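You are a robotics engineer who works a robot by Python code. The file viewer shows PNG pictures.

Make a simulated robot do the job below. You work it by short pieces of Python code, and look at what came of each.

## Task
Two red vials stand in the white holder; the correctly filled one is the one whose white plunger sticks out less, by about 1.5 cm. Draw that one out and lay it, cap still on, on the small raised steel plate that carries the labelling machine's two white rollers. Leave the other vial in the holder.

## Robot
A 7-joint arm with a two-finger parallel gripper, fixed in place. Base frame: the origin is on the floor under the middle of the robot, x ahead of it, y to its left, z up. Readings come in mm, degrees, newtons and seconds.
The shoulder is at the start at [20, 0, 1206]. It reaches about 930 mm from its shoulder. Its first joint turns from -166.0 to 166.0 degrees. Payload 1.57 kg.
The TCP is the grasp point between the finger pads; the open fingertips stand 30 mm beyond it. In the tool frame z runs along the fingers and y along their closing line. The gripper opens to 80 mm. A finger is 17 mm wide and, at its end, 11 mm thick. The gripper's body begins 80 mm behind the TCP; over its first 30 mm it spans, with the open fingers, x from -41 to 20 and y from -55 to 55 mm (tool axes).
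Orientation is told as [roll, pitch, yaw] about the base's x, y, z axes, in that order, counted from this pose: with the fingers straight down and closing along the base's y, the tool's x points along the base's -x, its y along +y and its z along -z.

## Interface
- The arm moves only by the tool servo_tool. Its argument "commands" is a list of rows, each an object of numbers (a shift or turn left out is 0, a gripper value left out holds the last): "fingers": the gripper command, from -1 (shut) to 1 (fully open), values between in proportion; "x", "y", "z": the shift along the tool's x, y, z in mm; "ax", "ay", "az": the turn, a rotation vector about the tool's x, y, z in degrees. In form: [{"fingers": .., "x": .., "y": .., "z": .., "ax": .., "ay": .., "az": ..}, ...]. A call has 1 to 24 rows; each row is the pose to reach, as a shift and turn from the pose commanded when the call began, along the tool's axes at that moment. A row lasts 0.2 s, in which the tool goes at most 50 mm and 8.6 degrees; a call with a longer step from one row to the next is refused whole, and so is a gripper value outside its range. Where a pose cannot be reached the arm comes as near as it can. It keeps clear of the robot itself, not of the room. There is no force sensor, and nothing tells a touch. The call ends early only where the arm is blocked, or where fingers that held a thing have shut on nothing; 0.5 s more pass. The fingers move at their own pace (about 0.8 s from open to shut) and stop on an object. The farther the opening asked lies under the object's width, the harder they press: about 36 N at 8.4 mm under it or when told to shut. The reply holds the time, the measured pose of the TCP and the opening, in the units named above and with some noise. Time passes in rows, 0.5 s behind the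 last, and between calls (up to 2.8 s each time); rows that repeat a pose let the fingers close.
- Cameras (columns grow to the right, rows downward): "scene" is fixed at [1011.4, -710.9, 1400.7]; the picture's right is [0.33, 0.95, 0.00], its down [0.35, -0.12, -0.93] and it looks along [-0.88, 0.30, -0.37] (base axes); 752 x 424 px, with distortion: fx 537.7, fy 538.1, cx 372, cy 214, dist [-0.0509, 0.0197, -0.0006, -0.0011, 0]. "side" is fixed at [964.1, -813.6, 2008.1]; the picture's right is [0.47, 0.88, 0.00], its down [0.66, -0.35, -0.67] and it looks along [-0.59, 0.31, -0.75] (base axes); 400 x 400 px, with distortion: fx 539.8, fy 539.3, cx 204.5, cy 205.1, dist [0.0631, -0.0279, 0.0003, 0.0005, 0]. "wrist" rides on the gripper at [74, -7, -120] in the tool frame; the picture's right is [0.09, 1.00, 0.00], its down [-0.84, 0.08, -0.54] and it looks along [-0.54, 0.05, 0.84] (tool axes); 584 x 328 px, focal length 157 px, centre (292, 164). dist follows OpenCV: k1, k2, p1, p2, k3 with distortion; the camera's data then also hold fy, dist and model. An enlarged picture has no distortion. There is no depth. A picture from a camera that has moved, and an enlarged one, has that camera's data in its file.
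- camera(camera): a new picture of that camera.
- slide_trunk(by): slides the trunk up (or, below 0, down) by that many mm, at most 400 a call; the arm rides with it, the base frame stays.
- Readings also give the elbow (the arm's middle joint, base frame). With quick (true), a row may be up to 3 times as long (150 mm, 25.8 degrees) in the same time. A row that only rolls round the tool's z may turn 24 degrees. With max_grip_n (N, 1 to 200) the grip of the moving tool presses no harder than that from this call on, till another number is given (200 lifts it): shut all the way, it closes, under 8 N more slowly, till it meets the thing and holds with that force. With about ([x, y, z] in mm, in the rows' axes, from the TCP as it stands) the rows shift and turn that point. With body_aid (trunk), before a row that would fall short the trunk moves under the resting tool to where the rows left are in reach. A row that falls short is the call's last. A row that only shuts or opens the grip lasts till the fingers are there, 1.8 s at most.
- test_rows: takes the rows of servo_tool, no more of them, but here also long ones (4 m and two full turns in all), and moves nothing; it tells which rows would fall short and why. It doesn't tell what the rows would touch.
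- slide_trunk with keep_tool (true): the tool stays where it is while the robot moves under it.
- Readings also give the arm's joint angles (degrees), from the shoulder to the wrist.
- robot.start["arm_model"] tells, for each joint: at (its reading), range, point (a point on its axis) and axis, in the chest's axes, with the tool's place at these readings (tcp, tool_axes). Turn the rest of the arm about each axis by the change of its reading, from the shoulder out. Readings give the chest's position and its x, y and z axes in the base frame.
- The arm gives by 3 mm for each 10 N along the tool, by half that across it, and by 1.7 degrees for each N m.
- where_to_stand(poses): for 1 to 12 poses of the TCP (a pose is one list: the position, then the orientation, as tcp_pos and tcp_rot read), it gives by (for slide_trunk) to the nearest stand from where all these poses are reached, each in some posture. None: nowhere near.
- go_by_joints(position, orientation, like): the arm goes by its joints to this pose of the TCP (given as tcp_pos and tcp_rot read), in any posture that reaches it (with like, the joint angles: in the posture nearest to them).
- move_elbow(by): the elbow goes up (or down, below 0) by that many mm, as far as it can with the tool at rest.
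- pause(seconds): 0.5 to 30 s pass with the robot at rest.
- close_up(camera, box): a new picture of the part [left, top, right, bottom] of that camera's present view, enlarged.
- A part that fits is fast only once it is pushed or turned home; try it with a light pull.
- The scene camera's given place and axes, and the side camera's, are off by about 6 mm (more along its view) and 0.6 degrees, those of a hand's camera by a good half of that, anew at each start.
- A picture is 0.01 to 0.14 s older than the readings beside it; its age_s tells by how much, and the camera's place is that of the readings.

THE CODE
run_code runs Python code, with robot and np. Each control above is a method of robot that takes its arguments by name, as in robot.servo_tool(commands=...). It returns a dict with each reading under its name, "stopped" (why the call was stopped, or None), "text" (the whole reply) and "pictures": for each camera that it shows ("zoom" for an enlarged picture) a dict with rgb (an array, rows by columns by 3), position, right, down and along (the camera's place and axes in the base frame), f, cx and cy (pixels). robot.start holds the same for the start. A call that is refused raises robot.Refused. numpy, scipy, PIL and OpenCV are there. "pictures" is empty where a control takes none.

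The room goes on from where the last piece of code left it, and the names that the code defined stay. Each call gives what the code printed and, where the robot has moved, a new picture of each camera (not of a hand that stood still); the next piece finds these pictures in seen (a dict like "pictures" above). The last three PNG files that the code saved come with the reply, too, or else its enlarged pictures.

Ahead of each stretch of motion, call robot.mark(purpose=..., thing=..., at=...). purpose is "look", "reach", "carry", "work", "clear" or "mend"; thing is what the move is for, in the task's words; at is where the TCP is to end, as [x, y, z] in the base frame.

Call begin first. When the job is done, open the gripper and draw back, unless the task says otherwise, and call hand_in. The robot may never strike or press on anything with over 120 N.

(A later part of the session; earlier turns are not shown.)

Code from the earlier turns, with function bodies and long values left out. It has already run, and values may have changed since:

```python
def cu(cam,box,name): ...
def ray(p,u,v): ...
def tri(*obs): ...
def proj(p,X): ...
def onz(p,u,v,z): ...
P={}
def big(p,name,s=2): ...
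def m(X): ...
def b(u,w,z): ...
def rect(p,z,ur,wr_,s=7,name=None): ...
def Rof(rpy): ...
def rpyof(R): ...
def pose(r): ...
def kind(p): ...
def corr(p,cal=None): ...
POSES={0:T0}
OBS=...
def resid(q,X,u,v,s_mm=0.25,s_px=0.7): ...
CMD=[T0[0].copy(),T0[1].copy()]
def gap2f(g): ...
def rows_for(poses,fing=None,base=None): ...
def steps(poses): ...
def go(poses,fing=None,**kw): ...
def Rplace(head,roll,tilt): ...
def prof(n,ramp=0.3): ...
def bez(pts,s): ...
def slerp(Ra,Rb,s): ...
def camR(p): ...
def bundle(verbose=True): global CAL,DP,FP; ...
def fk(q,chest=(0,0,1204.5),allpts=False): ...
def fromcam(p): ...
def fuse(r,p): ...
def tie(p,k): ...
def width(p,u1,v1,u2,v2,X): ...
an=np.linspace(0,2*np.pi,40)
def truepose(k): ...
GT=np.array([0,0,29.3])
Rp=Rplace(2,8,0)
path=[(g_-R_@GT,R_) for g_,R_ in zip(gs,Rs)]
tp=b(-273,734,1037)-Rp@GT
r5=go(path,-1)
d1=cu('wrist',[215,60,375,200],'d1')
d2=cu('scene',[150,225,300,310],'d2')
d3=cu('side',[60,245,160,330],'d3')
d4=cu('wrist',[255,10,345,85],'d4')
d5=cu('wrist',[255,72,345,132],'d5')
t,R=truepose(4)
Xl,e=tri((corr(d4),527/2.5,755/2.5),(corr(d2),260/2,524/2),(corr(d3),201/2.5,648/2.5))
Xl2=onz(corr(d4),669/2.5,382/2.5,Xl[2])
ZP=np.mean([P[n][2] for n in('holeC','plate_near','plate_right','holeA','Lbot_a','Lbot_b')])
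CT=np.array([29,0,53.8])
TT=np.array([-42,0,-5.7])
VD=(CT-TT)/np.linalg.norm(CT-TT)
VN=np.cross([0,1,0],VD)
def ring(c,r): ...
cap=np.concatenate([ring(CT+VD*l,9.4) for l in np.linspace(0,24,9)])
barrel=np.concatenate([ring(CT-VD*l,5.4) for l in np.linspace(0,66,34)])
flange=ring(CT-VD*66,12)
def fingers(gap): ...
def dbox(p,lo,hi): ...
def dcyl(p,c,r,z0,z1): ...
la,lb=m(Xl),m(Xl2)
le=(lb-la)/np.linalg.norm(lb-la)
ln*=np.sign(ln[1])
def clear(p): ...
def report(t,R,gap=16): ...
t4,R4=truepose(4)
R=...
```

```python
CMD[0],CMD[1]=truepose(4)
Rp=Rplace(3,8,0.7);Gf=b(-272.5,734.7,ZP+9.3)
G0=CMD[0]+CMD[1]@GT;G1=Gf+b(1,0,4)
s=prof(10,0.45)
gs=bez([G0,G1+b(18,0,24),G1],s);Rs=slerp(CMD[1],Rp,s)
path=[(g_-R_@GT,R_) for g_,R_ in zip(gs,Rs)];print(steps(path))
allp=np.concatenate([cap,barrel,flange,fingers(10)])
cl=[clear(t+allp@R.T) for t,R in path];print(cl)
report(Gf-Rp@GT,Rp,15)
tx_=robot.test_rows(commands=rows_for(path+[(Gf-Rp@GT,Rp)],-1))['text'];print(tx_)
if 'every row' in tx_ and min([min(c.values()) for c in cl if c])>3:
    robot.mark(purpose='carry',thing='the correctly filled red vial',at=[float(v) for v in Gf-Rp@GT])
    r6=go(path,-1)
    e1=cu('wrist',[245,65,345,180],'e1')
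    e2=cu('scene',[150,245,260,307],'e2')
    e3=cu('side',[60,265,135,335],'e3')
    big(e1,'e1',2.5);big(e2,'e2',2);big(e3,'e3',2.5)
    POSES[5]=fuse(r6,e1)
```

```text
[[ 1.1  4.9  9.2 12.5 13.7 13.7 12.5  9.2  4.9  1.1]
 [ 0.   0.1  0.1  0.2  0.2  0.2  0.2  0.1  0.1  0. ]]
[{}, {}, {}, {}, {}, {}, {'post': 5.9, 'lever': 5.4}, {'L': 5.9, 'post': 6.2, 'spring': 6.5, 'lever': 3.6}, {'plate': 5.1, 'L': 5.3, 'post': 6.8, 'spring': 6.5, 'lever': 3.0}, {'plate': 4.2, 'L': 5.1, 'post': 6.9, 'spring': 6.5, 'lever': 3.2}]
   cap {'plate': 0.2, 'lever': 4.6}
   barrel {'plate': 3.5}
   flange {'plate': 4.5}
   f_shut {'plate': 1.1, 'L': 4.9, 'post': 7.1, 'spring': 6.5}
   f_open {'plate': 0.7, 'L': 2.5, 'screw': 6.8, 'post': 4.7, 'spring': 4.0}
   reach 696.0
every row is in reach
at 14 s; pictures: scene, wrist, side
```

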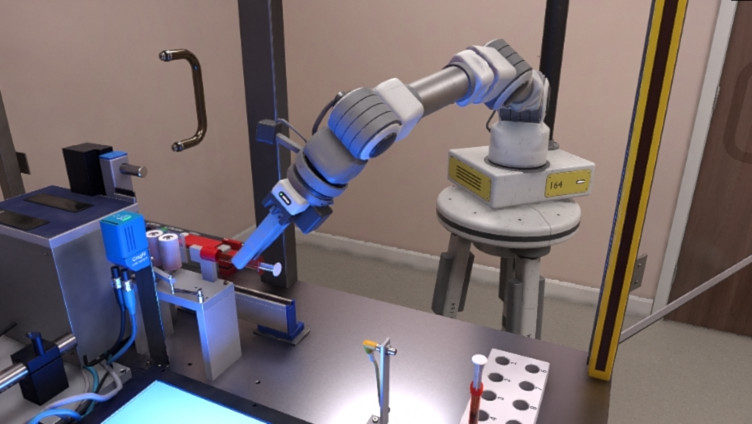

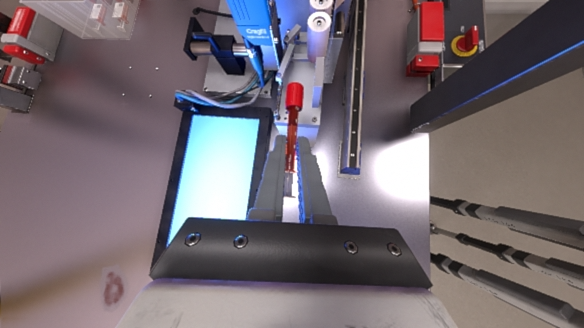

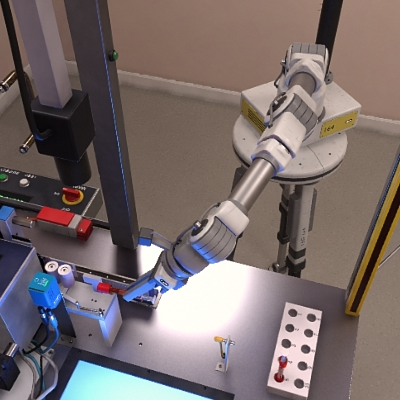

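```python
Rp=Rplace(2.5,8,0.7);Gf=b(-272,734.3,ZP+9.3)
G1=Gf+b(1,0,4)
gs=bez([G0,G1+b(20,-1,22),G1],s);Rs=slerp(CMD[1],Rp,s)
path=[(g_-R_@GT,R_) for g_,R_ in zip(gs,Rs)]
cl=[clear(t+allp@R.T) for t,R in path];print(cl)
report(Gf-Rp@GT,Rp,15)
tx_=robot.test_rows(commands=rows_for(path+[(Gf-Rp@GT,Rp)],-1))['text'];print(tx_)
if 'every row' in tx_ and min([min(c.values()) for c in cl if c])>3:
    robot.mark(purpose='carry',thing='the correctly filled red vial',at=[float(v) for v in Gf-Rp@GT])
    r6=go(path,-1)
    e1=cu('wrist',[245,65,345,180],'e1')
    e2=cu('scene',[150,245,260,307],'e2')
    e3=cu('side',[60,265,135,335],'e3')
    big(e1,'e1',2.5);big(e2,'e2',2);big(e3,'e3',2.5)
    POSES[5]=fuse(r6,e1)
```

```text
[{}, {}, {}, {}, {}, {}, {'post': 6.4, 'lever': 6.8}, {'L': 5.5, 'post': 6.5, 'spring': 7.0, 'lever': 4.8}, {'plate': 5.0, 'L': 4.9, 'post': 7.0, 'spring': 6.8, 'lever': 4.1}, {'plate': 4.2, 'L': 4.9, 'post': 7.1, 'spring': 6.8, 'lever': 4.1}]
   cap {'plate': 0.2, 'lever': 5.4}
   barrel {'plate': 3.5}
   flange {'plate': 5.0}
   f_shut {'plate': 1.1, 'L': 4.6, 'post': 7.3, 'spring': 6.8}
   f_open {'plate': 0.7, 'L': 2.2, 'screw': 6.3, 'post': 4.9, 'spring': 4.3}
   reach 696.9
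every row is in reach
clock: 16.8
tcp_pos: [338.3, -696.9, 1062.3]
tcp_rot: [-10.1, 40.0, 41.4]
finger_gap: 9.9
joint angles: [47.7, 78.4, -38.6, 24.5, -1.0, 64.9, -96.2]
elbow: [242.4, -279.8, 1251.3]
joints allow a turn about the tool's z of: [270.0, -80.0]
trunk travel left (down, up): [-386.0, 94.0]
chest position: [-0.8, -0.4, 1206.5]
chest axes: [[1.0, 0.0, 0.0], [0.0, 1.0, 0.0], [0.0, 0.0, 1.0]]
stopped None cmd [ 338.2 -694.7 1062.8] [-10.5  40.2  40.8]
e1 (328, 584, 3) {'position': array([ 344. , -671.7, 1199.9]), 'right': array([-0.8,  0.6, -0.1]), 'down': array([ 0.6,  0.8, -0.1]), 'along': array([-0. , -0.2, -1. ]), 'f': 447.3, 'cx': 283.4, 'cy': 282.4, 'age_s': 0.054}
e2 (421, 752, 3) {'position': array([1011.4, -710.9, 1400.7]), 'right': array([0.3, 0.9, 0. ]), 'down': array([ 0.4, -0.1, -0.9]), 'along': array([-0.9,  0.3, -0.4]), 'f': 3603.1, 'cx': 1501.7, 'cy': -208.2, 'age_s': 0.038}
e3 (400, 400, 3) {'position': array([ 964.1, -813.6, 2008.1]), 'right': array([0.5, 0.9, 0. ]), 'down': array([ 0.7, -0.4, -0.7]), 'along': array([-0.6,  0.3, -0.7]), 'f': 2892.6, 'cx': 770.8, 'cy': -306.7, 'age_s': 0.029}
   [ 338.3 -696.9 1062.3] [-10.1  40.   41.4]
   [ 338.4  -695.2  1060.72] [-10.06  39.92  41.29]
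   [ 338.6  -696.33 1062.01] [-10.22  40.02  41.22]
at 17 s; pictures: scene, wrist, side, e1.png, e2.png, e3.png
```

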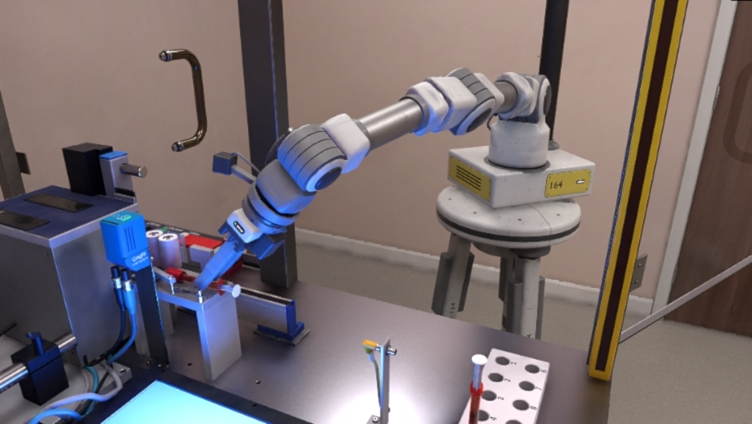

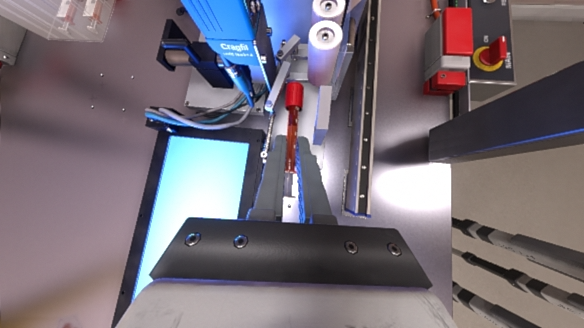

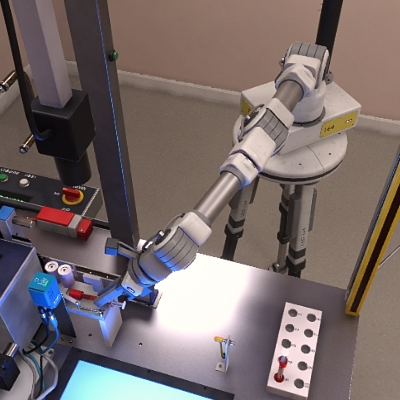

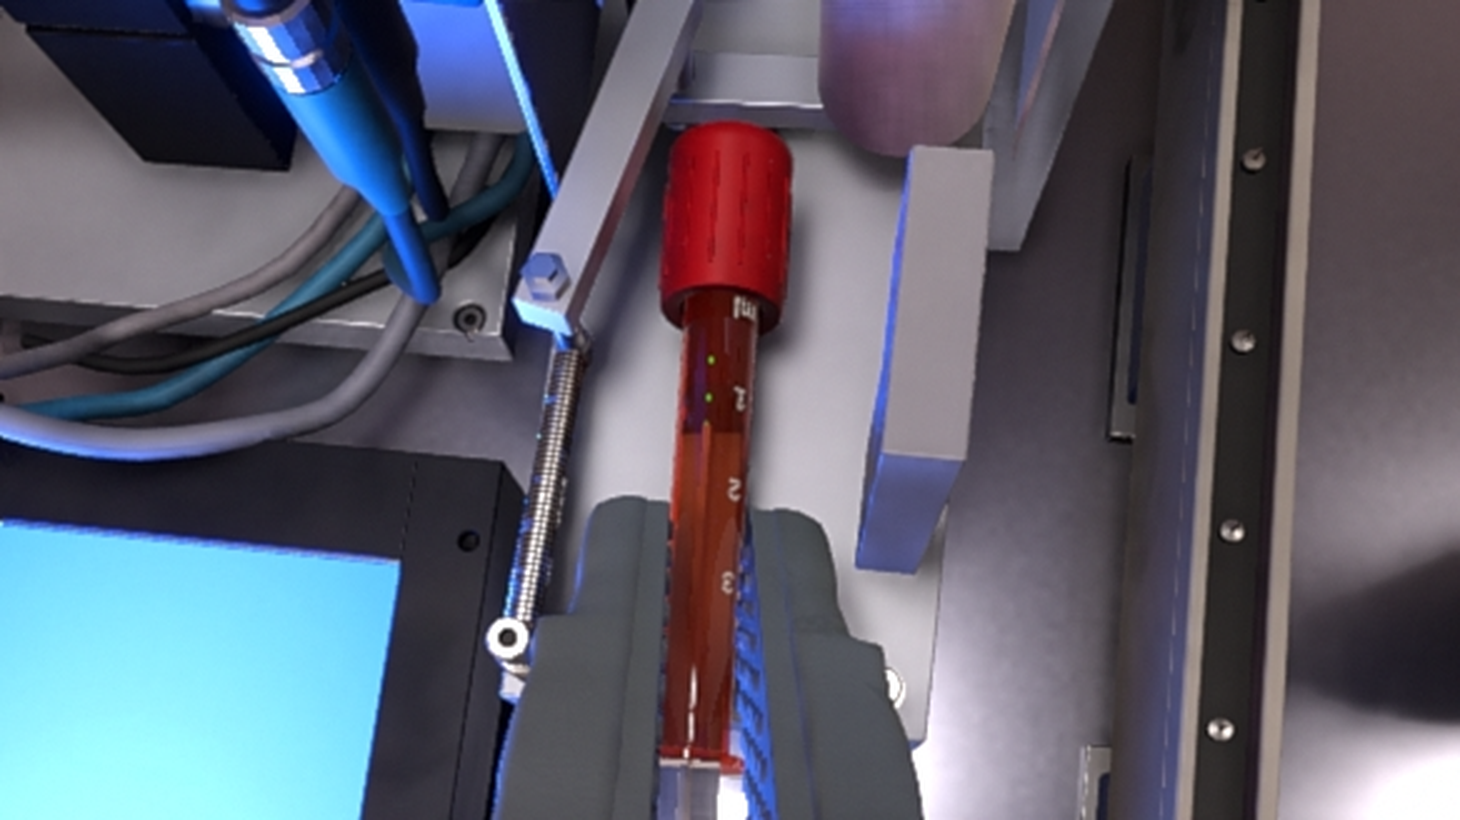

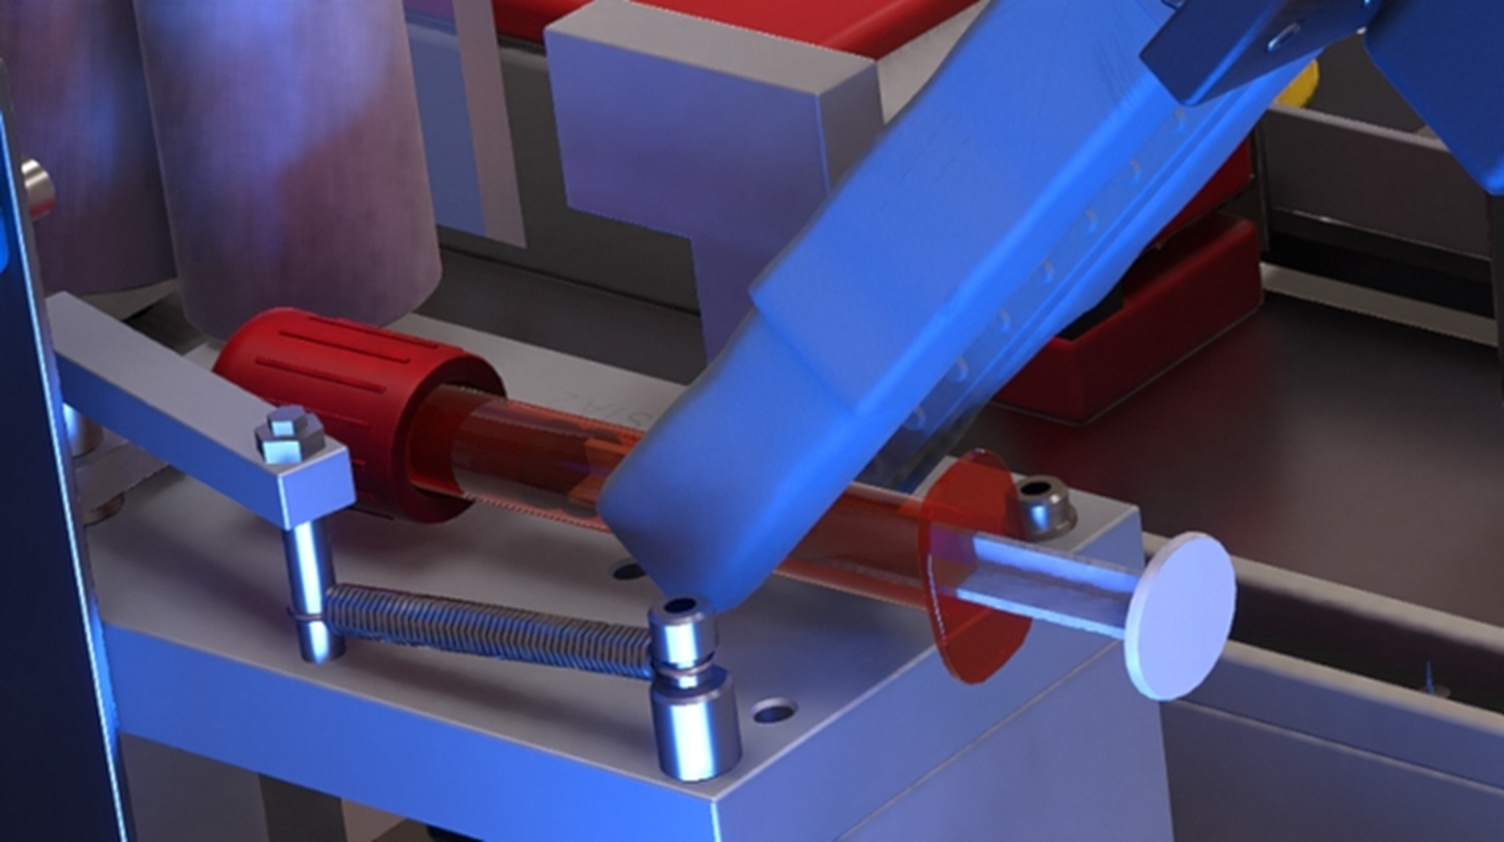

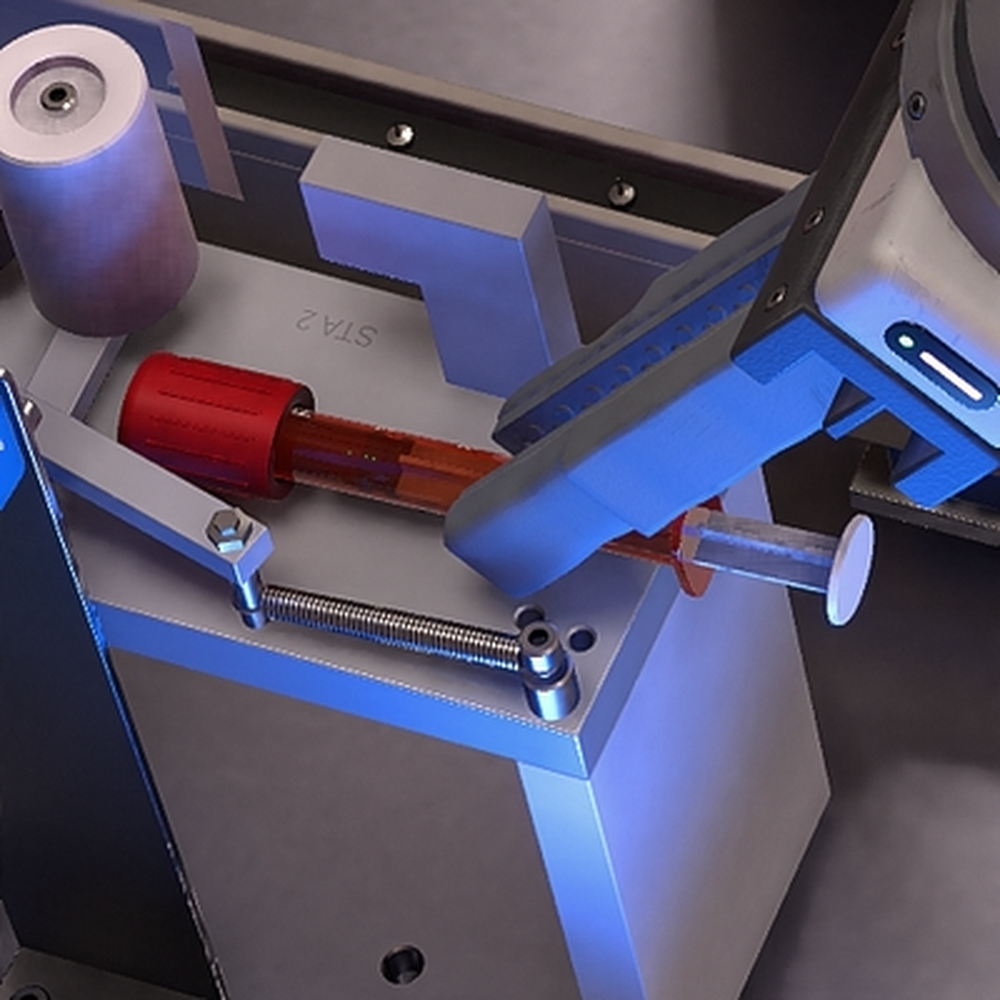

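```python
tie(e1,5)
OBS['post']+=[(e1,507/2.5,637/2.5)];OBS['Ltop_b']+=[(e1,885/2.5,453/2.5)];OBS['Ltop_c']+=[(e1,965/2.5,460/2.5)];OBS['Ltop_a']+=[(e1,913/2.5,146/2.5)]
OBS['Lbot_b']+=[(e1,856/2.5,567/2.5)];OBS['nut']+=[(e1,541/2.5,267/2.5)]
OBS['top3d']=[(e2,1185/2,617/2),(e3,855/2.5,571/2.5)]
OBS['captopd']=[(e1,721/2.5,311/2.5),(e2,449/2,439/2),(e3,292/2.5,444/2.5)]
bundle(False)
ZP=np.mean([P[n][2] for n in('holeC','plate_near','plate_right','holeA','Lbot_a','Lbot_b')]);print('plate z',ZP,m(P['Lbot_b']),m(P['plate_near']))
t,R=truepose(5)
for n in('captopd','top3d'): print(n,m(P[n]),R.T@(P[n]-t))
print('G',m(t+R@GT),'wanted',m(G1));report(t,R,15)
```

```text
[[  2.75  -2.51 -14.76  -0.12   0.6    0.12]
 [  2.24  -1.8    2.24   0.2    0.32  -0.08]
 [  0.19   2.69   4.    -0.05   0.22   0.01]] [-0.37  0.96  0.23] {0: array([-0.32, -0.34,  0.36, -0.  ,  0.01,  0.07]), 1: array([ 0.37, -0.54,  0.09, -0.  , -0.03, -0.01]), 2: array([ 0.2 , -0.09, -0.32, -0.03, -0.  , -0.02]), 3: array([-0.16, -0.06, -0.06,  0.02,  0.01,  0.02]), 4: array([-0.16,  0.16, -0.1 ,  0.01,  0.02, -0.03]), 5: array([ 0.02,  0.73, -0.1 ,  0.  , -0.  ,  0.01])} 24.806044031428847
[]
plate z 1027.6427020166723 [-275.5  712.8 1028.1] [-249.6  765.2 1027.7]
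captopd [-309.   737.1 1040.3] [29.3 -0.3 53.1]
top3d [-216.3  732.4 1039.6] [-41.7  -0.2  -6.5]
G [-271.2  735.  1039.4] wanted [-271.   734.3 1040.8]
   cap {'plate': 2.5, 'lever': 3.7}
   barrel {'plate': 6.1}
   flange {'plate': 6.0}
   f_shut {'plate': 3.6, 'L': 5.5, 'post': 6.5, 'spring': 6.2}
   f_open {'plate': 3.3, 'L': 3.0, 'screw': 7.8, 'post': 4.1, 'spring': 3.7}
   reach 697.8
at 17 s; pictures: none, as the robot has not moved
```

```python
CMD[0],CMD[1]=truepose(5)
t0_=CMD[0].copy();dd=b(-1,-0.3,-2.8)
robot.mark(purpose='carry',thing='the correctly filled red vial',at=[float(v) for v in t0_+dd])
r7=go([(t0_+dd*x,CMD[1]) for x in (0.6,1)],-1)
Rr=CMD[1].copy()
out=-Rr[:,2]*np.cos(np.radians(15))+Rr[:,0]*np.sin(np.radians(15))
tend=CMD[0]+b(95,-55,125)
if r7['stopped'] is None:
    robot.mark(purpose='clear',thing='the correctly filled red vial',at=[float(v) for v in tend])
    r8=go([tuple(CMD)],[gap2f(15)])
f1=cu('wrist',[245,65,345,180],'f1')
f2=cu('scene',[150,245,260,307],'f2')
f3=cu('side',[60,265,135,335],'f3')
big(f1,'f1',2.5);big(f2,'f2',2);big(f3,'f3',2.5)
```

```text
clock: 17.4
tcp_pos: [339.3, -696.1, 1060.1]
tcp_rot: [-10.1, 40.2, 41.4]
finger_gap: 9.9
joint angles: [47.6, 78.5, -38.6, 24.8, -1.1, 64.6, -96.1]
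elbow: [245.0, -282.9, 1251.4]
joints allow a turn about the tool's z of: [270.0, -80.0]
trunk travel left (down, up): [-386.0, 94.0]
chest position: [-0.8, -0.4, 1206.5]
chest axes: [[1.0, 0.0, 0.0], [0.0, 1.0, 0.0], [0.0, 0.0, 1.0]]
stopped None cmd [ 337.5 -695.9 1058.7] [-10.1  40.   41.3]
clock: 17.9
tcp_pos: [339.3, -696.0, 1060.1]
tcp_rot: [-10.1, 40.2, 41.4]
finger_gap: 14.6
joint angles: [47.6, 78.5, -38.6, 24.7, -1.1, 64.6, -96.1]
elbow: [245.0, -282.9, 1251.4]
joints allow a turn about the tool's z of: [270.0, -80.0]
trunk travel left (down, up): [-386.0, 94.0]
chest position: [-0.8, -0.4, 1206.5]
chest axes: [[1.0, 0.0, 0.0], [0.0, 1.0, 0.0], [0.0, 0.0, 1.0]]
stopped None cmd [ 337.5 -695.9 1058.7] [-10.1  40.   41.3]
f1 (328, 584, 3) {'position': array([ 344.7, -670.8, 1197.9]), 'right': array([-0.8,  0.6, -0.1]), 'down': array([ 0.6,  0.8, -0.1]), 'along': array([-0. , -0.2, -1. ]), 'f': 447.3, 'cx': 283.4, 'cy': 282.4, 'age_s': 0.041}
f2 (421, 752, 3) {'position': array([1011.4, -710.9, 1400.7]), 'right': array([0.3, 0.9, 0. ]), 'down': array([ 0.4, -0.1, -0.9]), 'along': array([-0.9,  0.3, -0.4]), 'f': 3603.1, 'cx': 1501.7, 'cy': -208.2, 'age_s': 0.025}
f3 (400, 400, 3) {'position': array([ 964.1, -813.6, 2008.1]), 'right': array([0.5, 0.9, 0. ]), 'down': array([ 0.7, -0.4, -0.7]), 'along': array([-0.6,  0.3, -0.7]), 'f': 2892.6, 'cx': 770.8, 'cy': -306.7, 'age_s': 0.049}
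at 18 s; pictures: scene, wrist, side, f1.png, f2.png, f3.png
```

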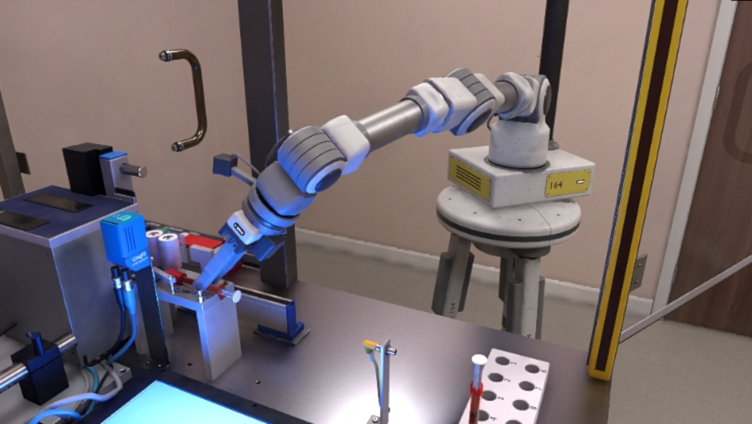

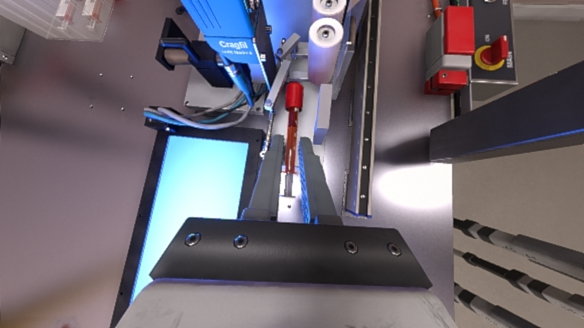

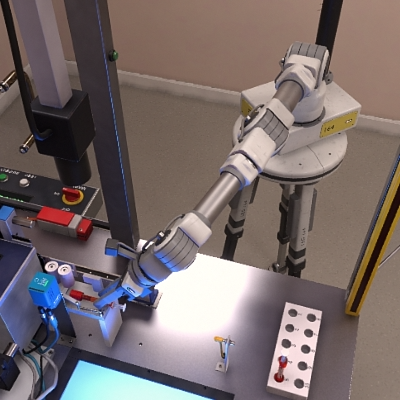

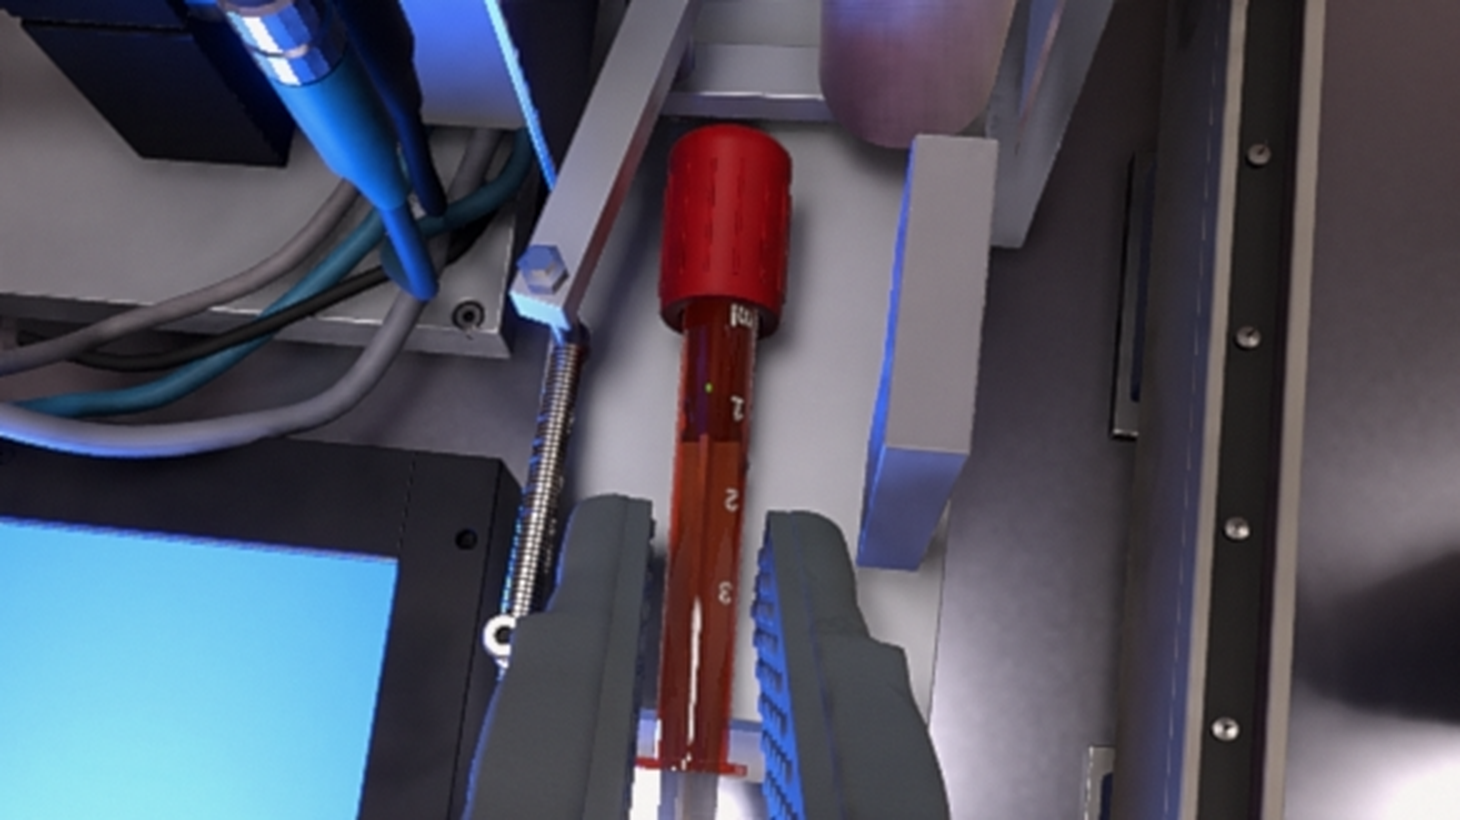

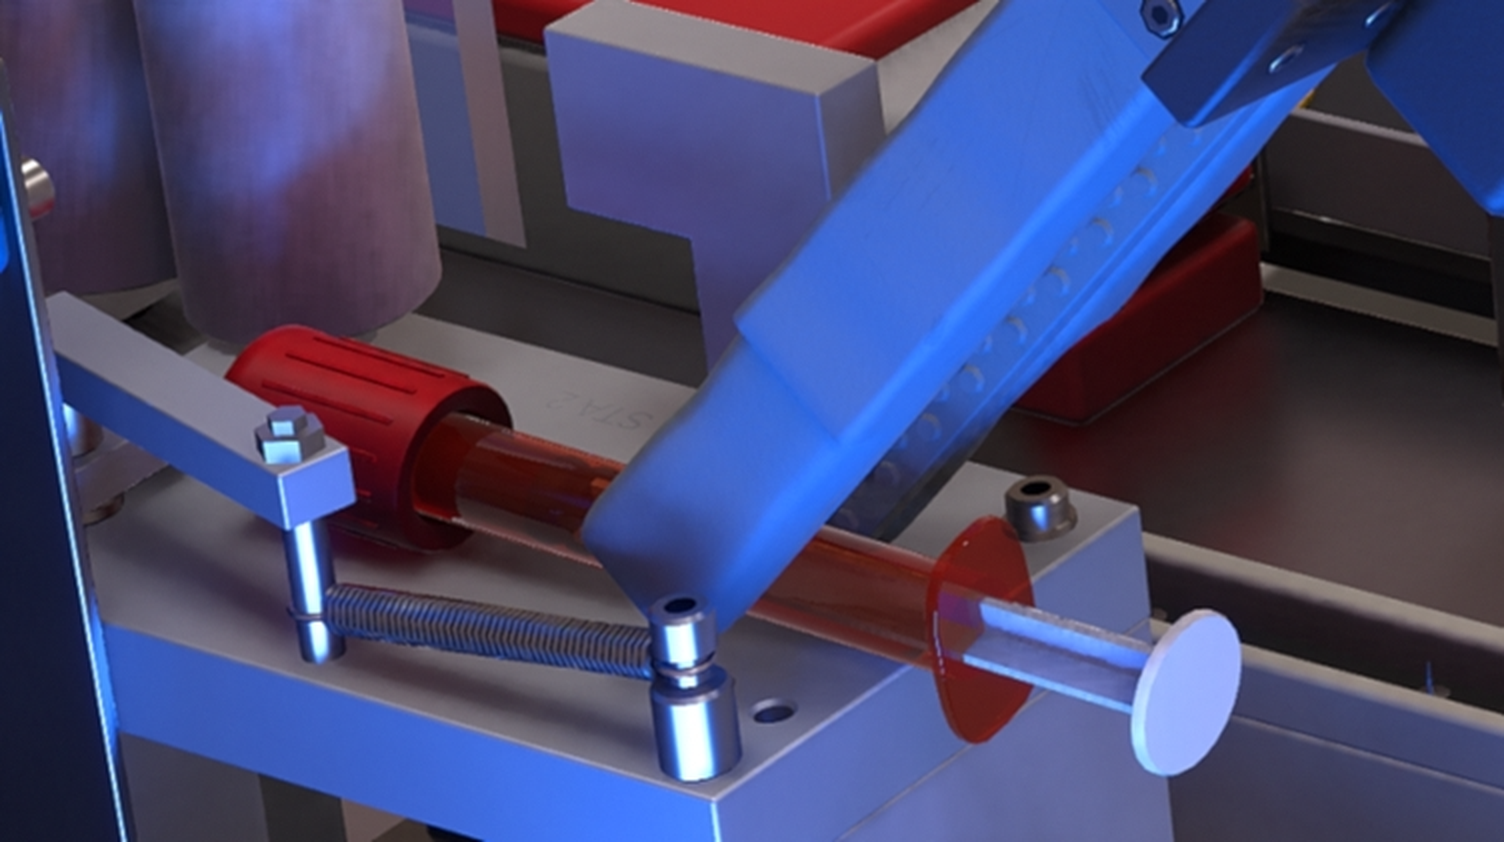

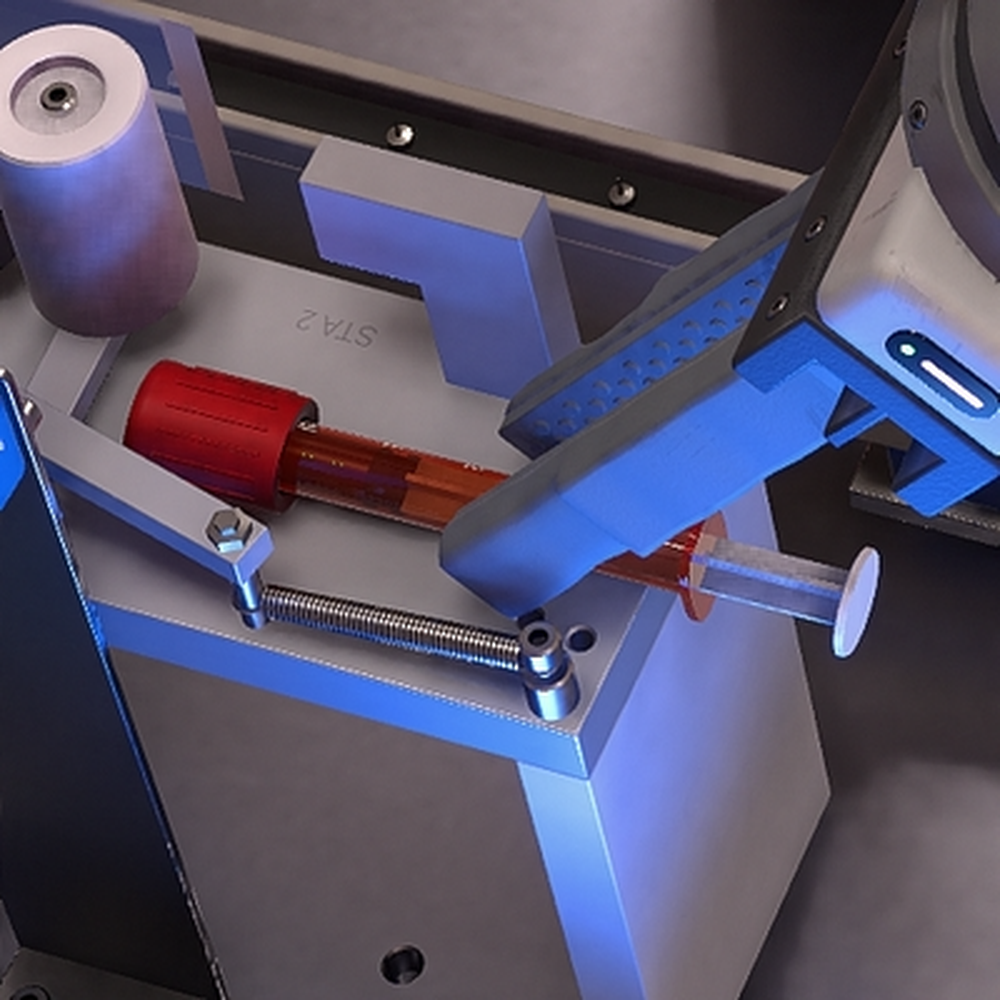

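```python
s=prof(11,0.45)
ps=bez([CMD[0],CMD[0]+70*out,CMD[0]+110*out,tend],s)
path=[(p,Rr) for p in ps]
dist=np.linalg.norm(ps-CMD[0],axis=1)
gaps=np.where(dist<55,15,np.minimum(80,15+(dist-45)*0.7))
print(dist,gaps);print([(Rr.T@(p-CMD[0])).round(1).tolist() for p in ps[:4]])
cl=[clear(p+fingers(g_)@Rr.T) for p,g_ in zip(ps,gaps)];print(cl)
fg=[gap2f(g_) for g_ in gaps]
tx_=robot.test_rows(commands=rows_for(path,fg))['text'];print(tx_)
if 'every row' in tx_ and min([min(c.values()) for c in cl if c])>1:
    robot.mark(purpose='clear',thing='the correctly filled red vial',at=[float(v) for v in tend])
    r9=go(path,fg)
    g2=cu('scene',[150,245,260,307],'g2')
    g3=cu('side',[60,265,135,335],'g3')
    g4=cu('side',[245,295,345,400],'g4')
    big(g2,'g2',2);big(g3,'g3',2.5);big(g4,'g4',2)
```

```text
[  1.9  10.   25.6  47.6  72.9  98.6 123.  143.4 157.5 164.7 166.4] [15.  15.  15.  15.  34.6 52.5 69.6 80.  80.  80.  80. ]
[[0.5, 0.0, -1.8], [2.6, 0.0, -9.7], [6.6, 0.1, -24.8], [11.8, 0.5, -46.1]]
[{'plate': 2.2, 'L': 2.4, 'screw': 6.9, 'post': 4.7, 'spring': 4.3}, {'L': 2.0, 'post': 5.2, 'spring': 5.5}, {'L': 5.8}, {}, {}, {}, {}, {}, {}, {}, {}]
every row is in reach
clock: 20.5
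tcp_pos: [365.2, -589.2, 1184.5]
tcp_rot: [-10.5, 40.1, 41.1]
finger_gap: 79.7
joint angles: [28.1, 55.5, -44.3, 56.8, -3.8, 61.4, -95.5]
elbow: [281.0, -164.4, 1387.1]
joints allow a turn about the tool's z of: [290.0, -90.0]
trunk travel left (down, up): [-386.0, 94.0]
chest position: [-0.8, -0.3, 1206.3]
chest axes: [[1.0, 0.0, 0.0], [0.0, 1.0, -0.0001], [0.0, 0.0001, 1.0]]
stopped None cmd [ 365.8 -589.8 1183.7] [-10.1  40.   41.3]
g2 (421, 752, 3) {'position': array([1011.4, -710.9, 1400.7]), 'right': array([0.3, 0.9, 0. ]), 'down': array([ 0.4, -0.1, -0.9]), 'along': array([-0.9,  0.3, -0.4]), 'f': 3603.1, 'cx': 1501.7, 'cy': -208.2, 'age_s': 0.049}
g3 (400, 400, 3) {'position': array([ 964.1, -813.6, 2008.1]), 'right': array([0.5, 0.9, 0. ]), 'down': array([ 0.7, -0.4, -0.7]), 'along': array([-0.6,  0.3, -0.7]), 'f': 2892.6, 'cx': 770.8, 'cy': -306.7, 'age_s': 0.04}
g4 (400, 400, 3) {'position': array([ 964.1, -813.6, 2008.1]), 'right': array([0.5, 0.9, 0. ]), 'down': array([ 0.7, -0.4, -0.7]), 'along': array([-0.6,  0.3, -0.7]), 'f': 2074.9, 'cx': -145.7, 'cy': -343.7, 'age_s': 0.04}
at 20 s; pictures: scene, wrist, side, g2.png, g3.png, g4.png
```

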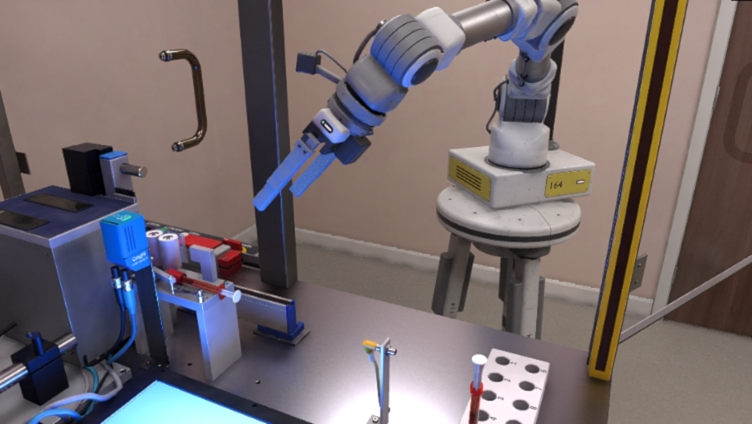

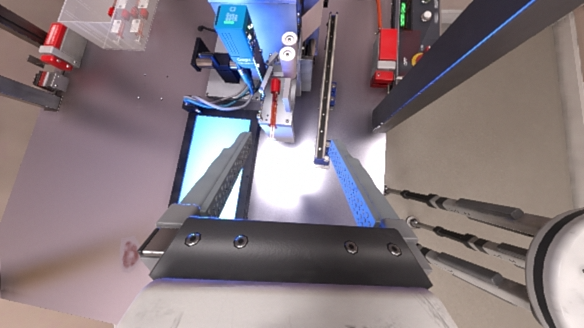

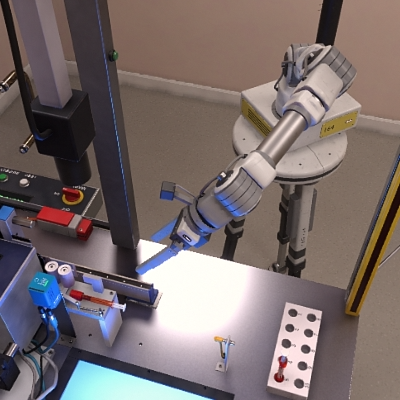

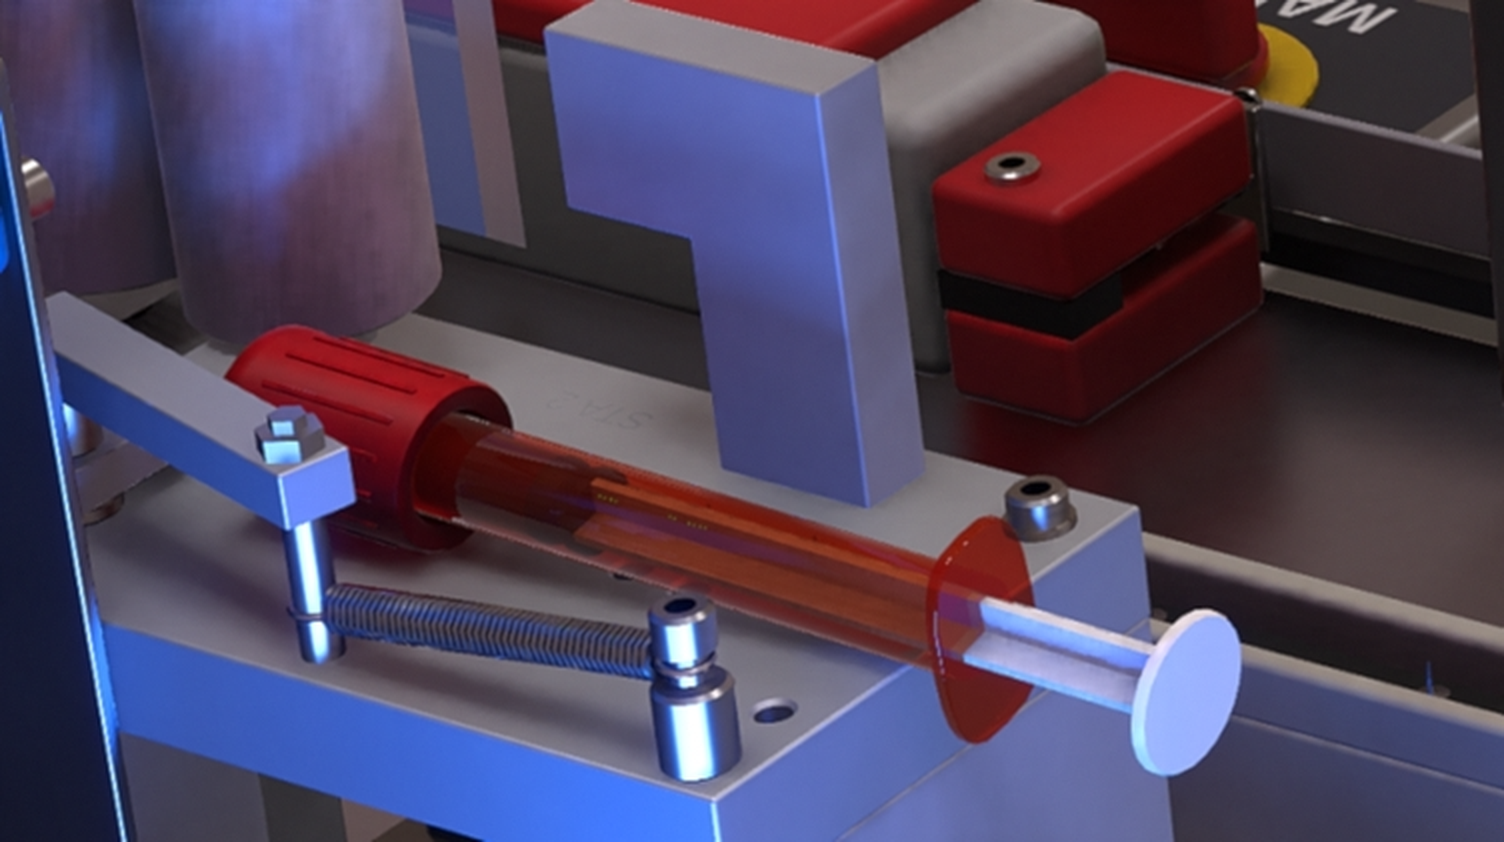

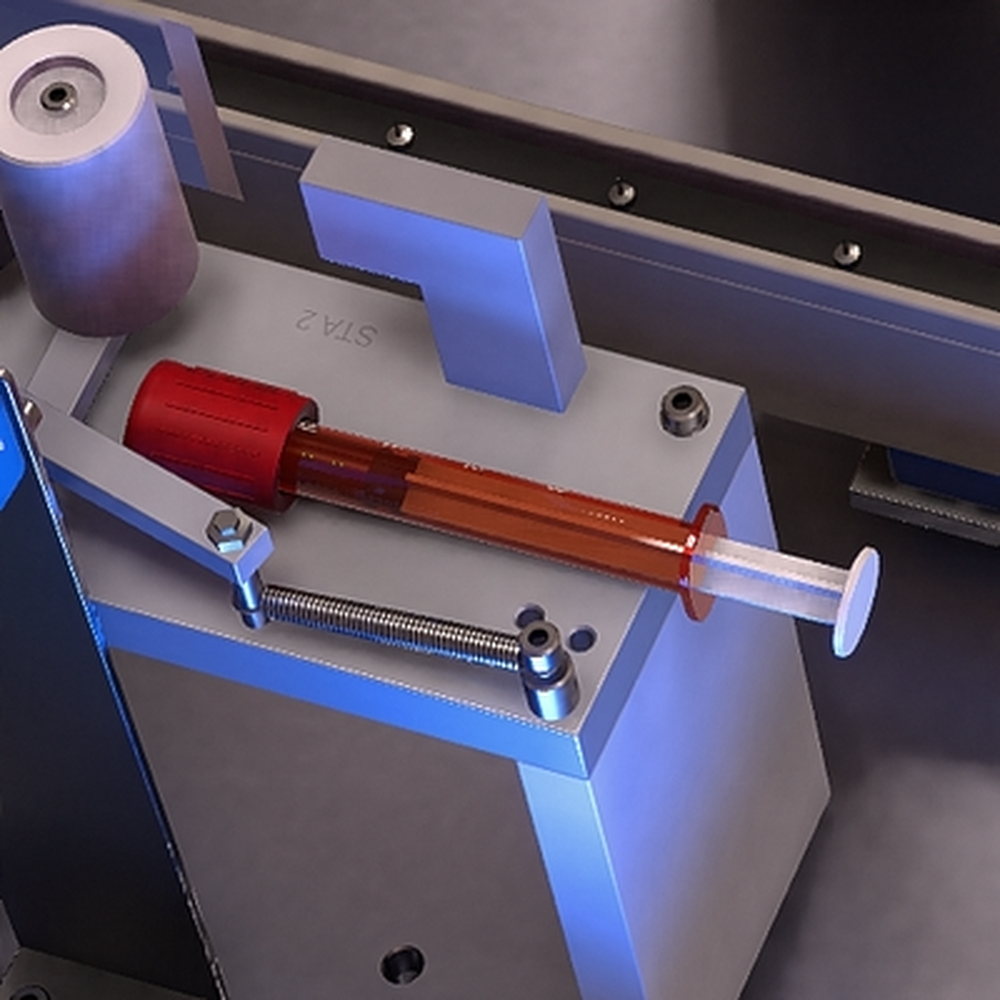

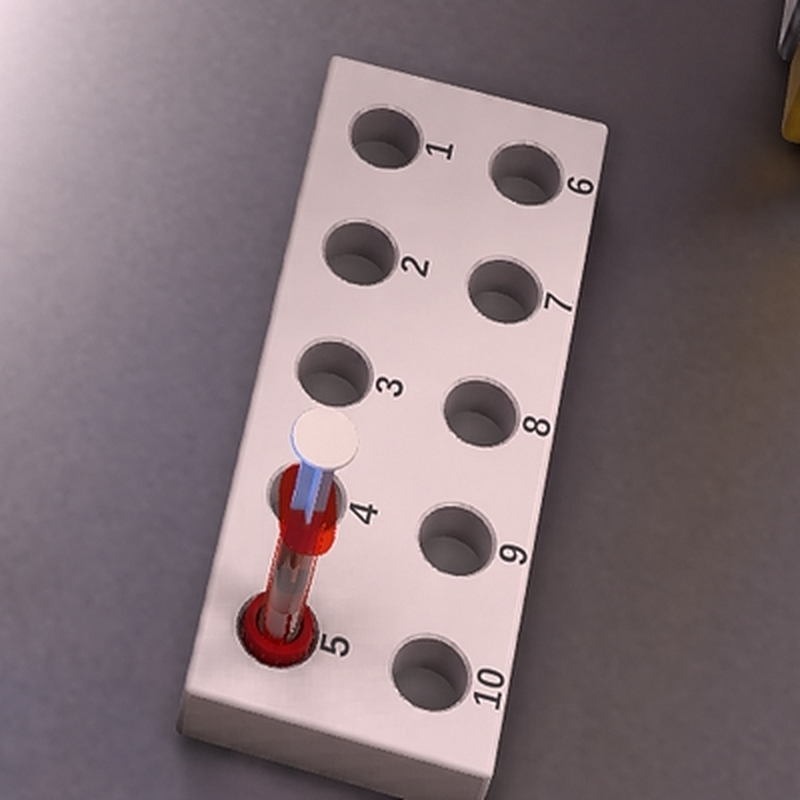

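Request:
hand_in()

```text
Handed in.
```

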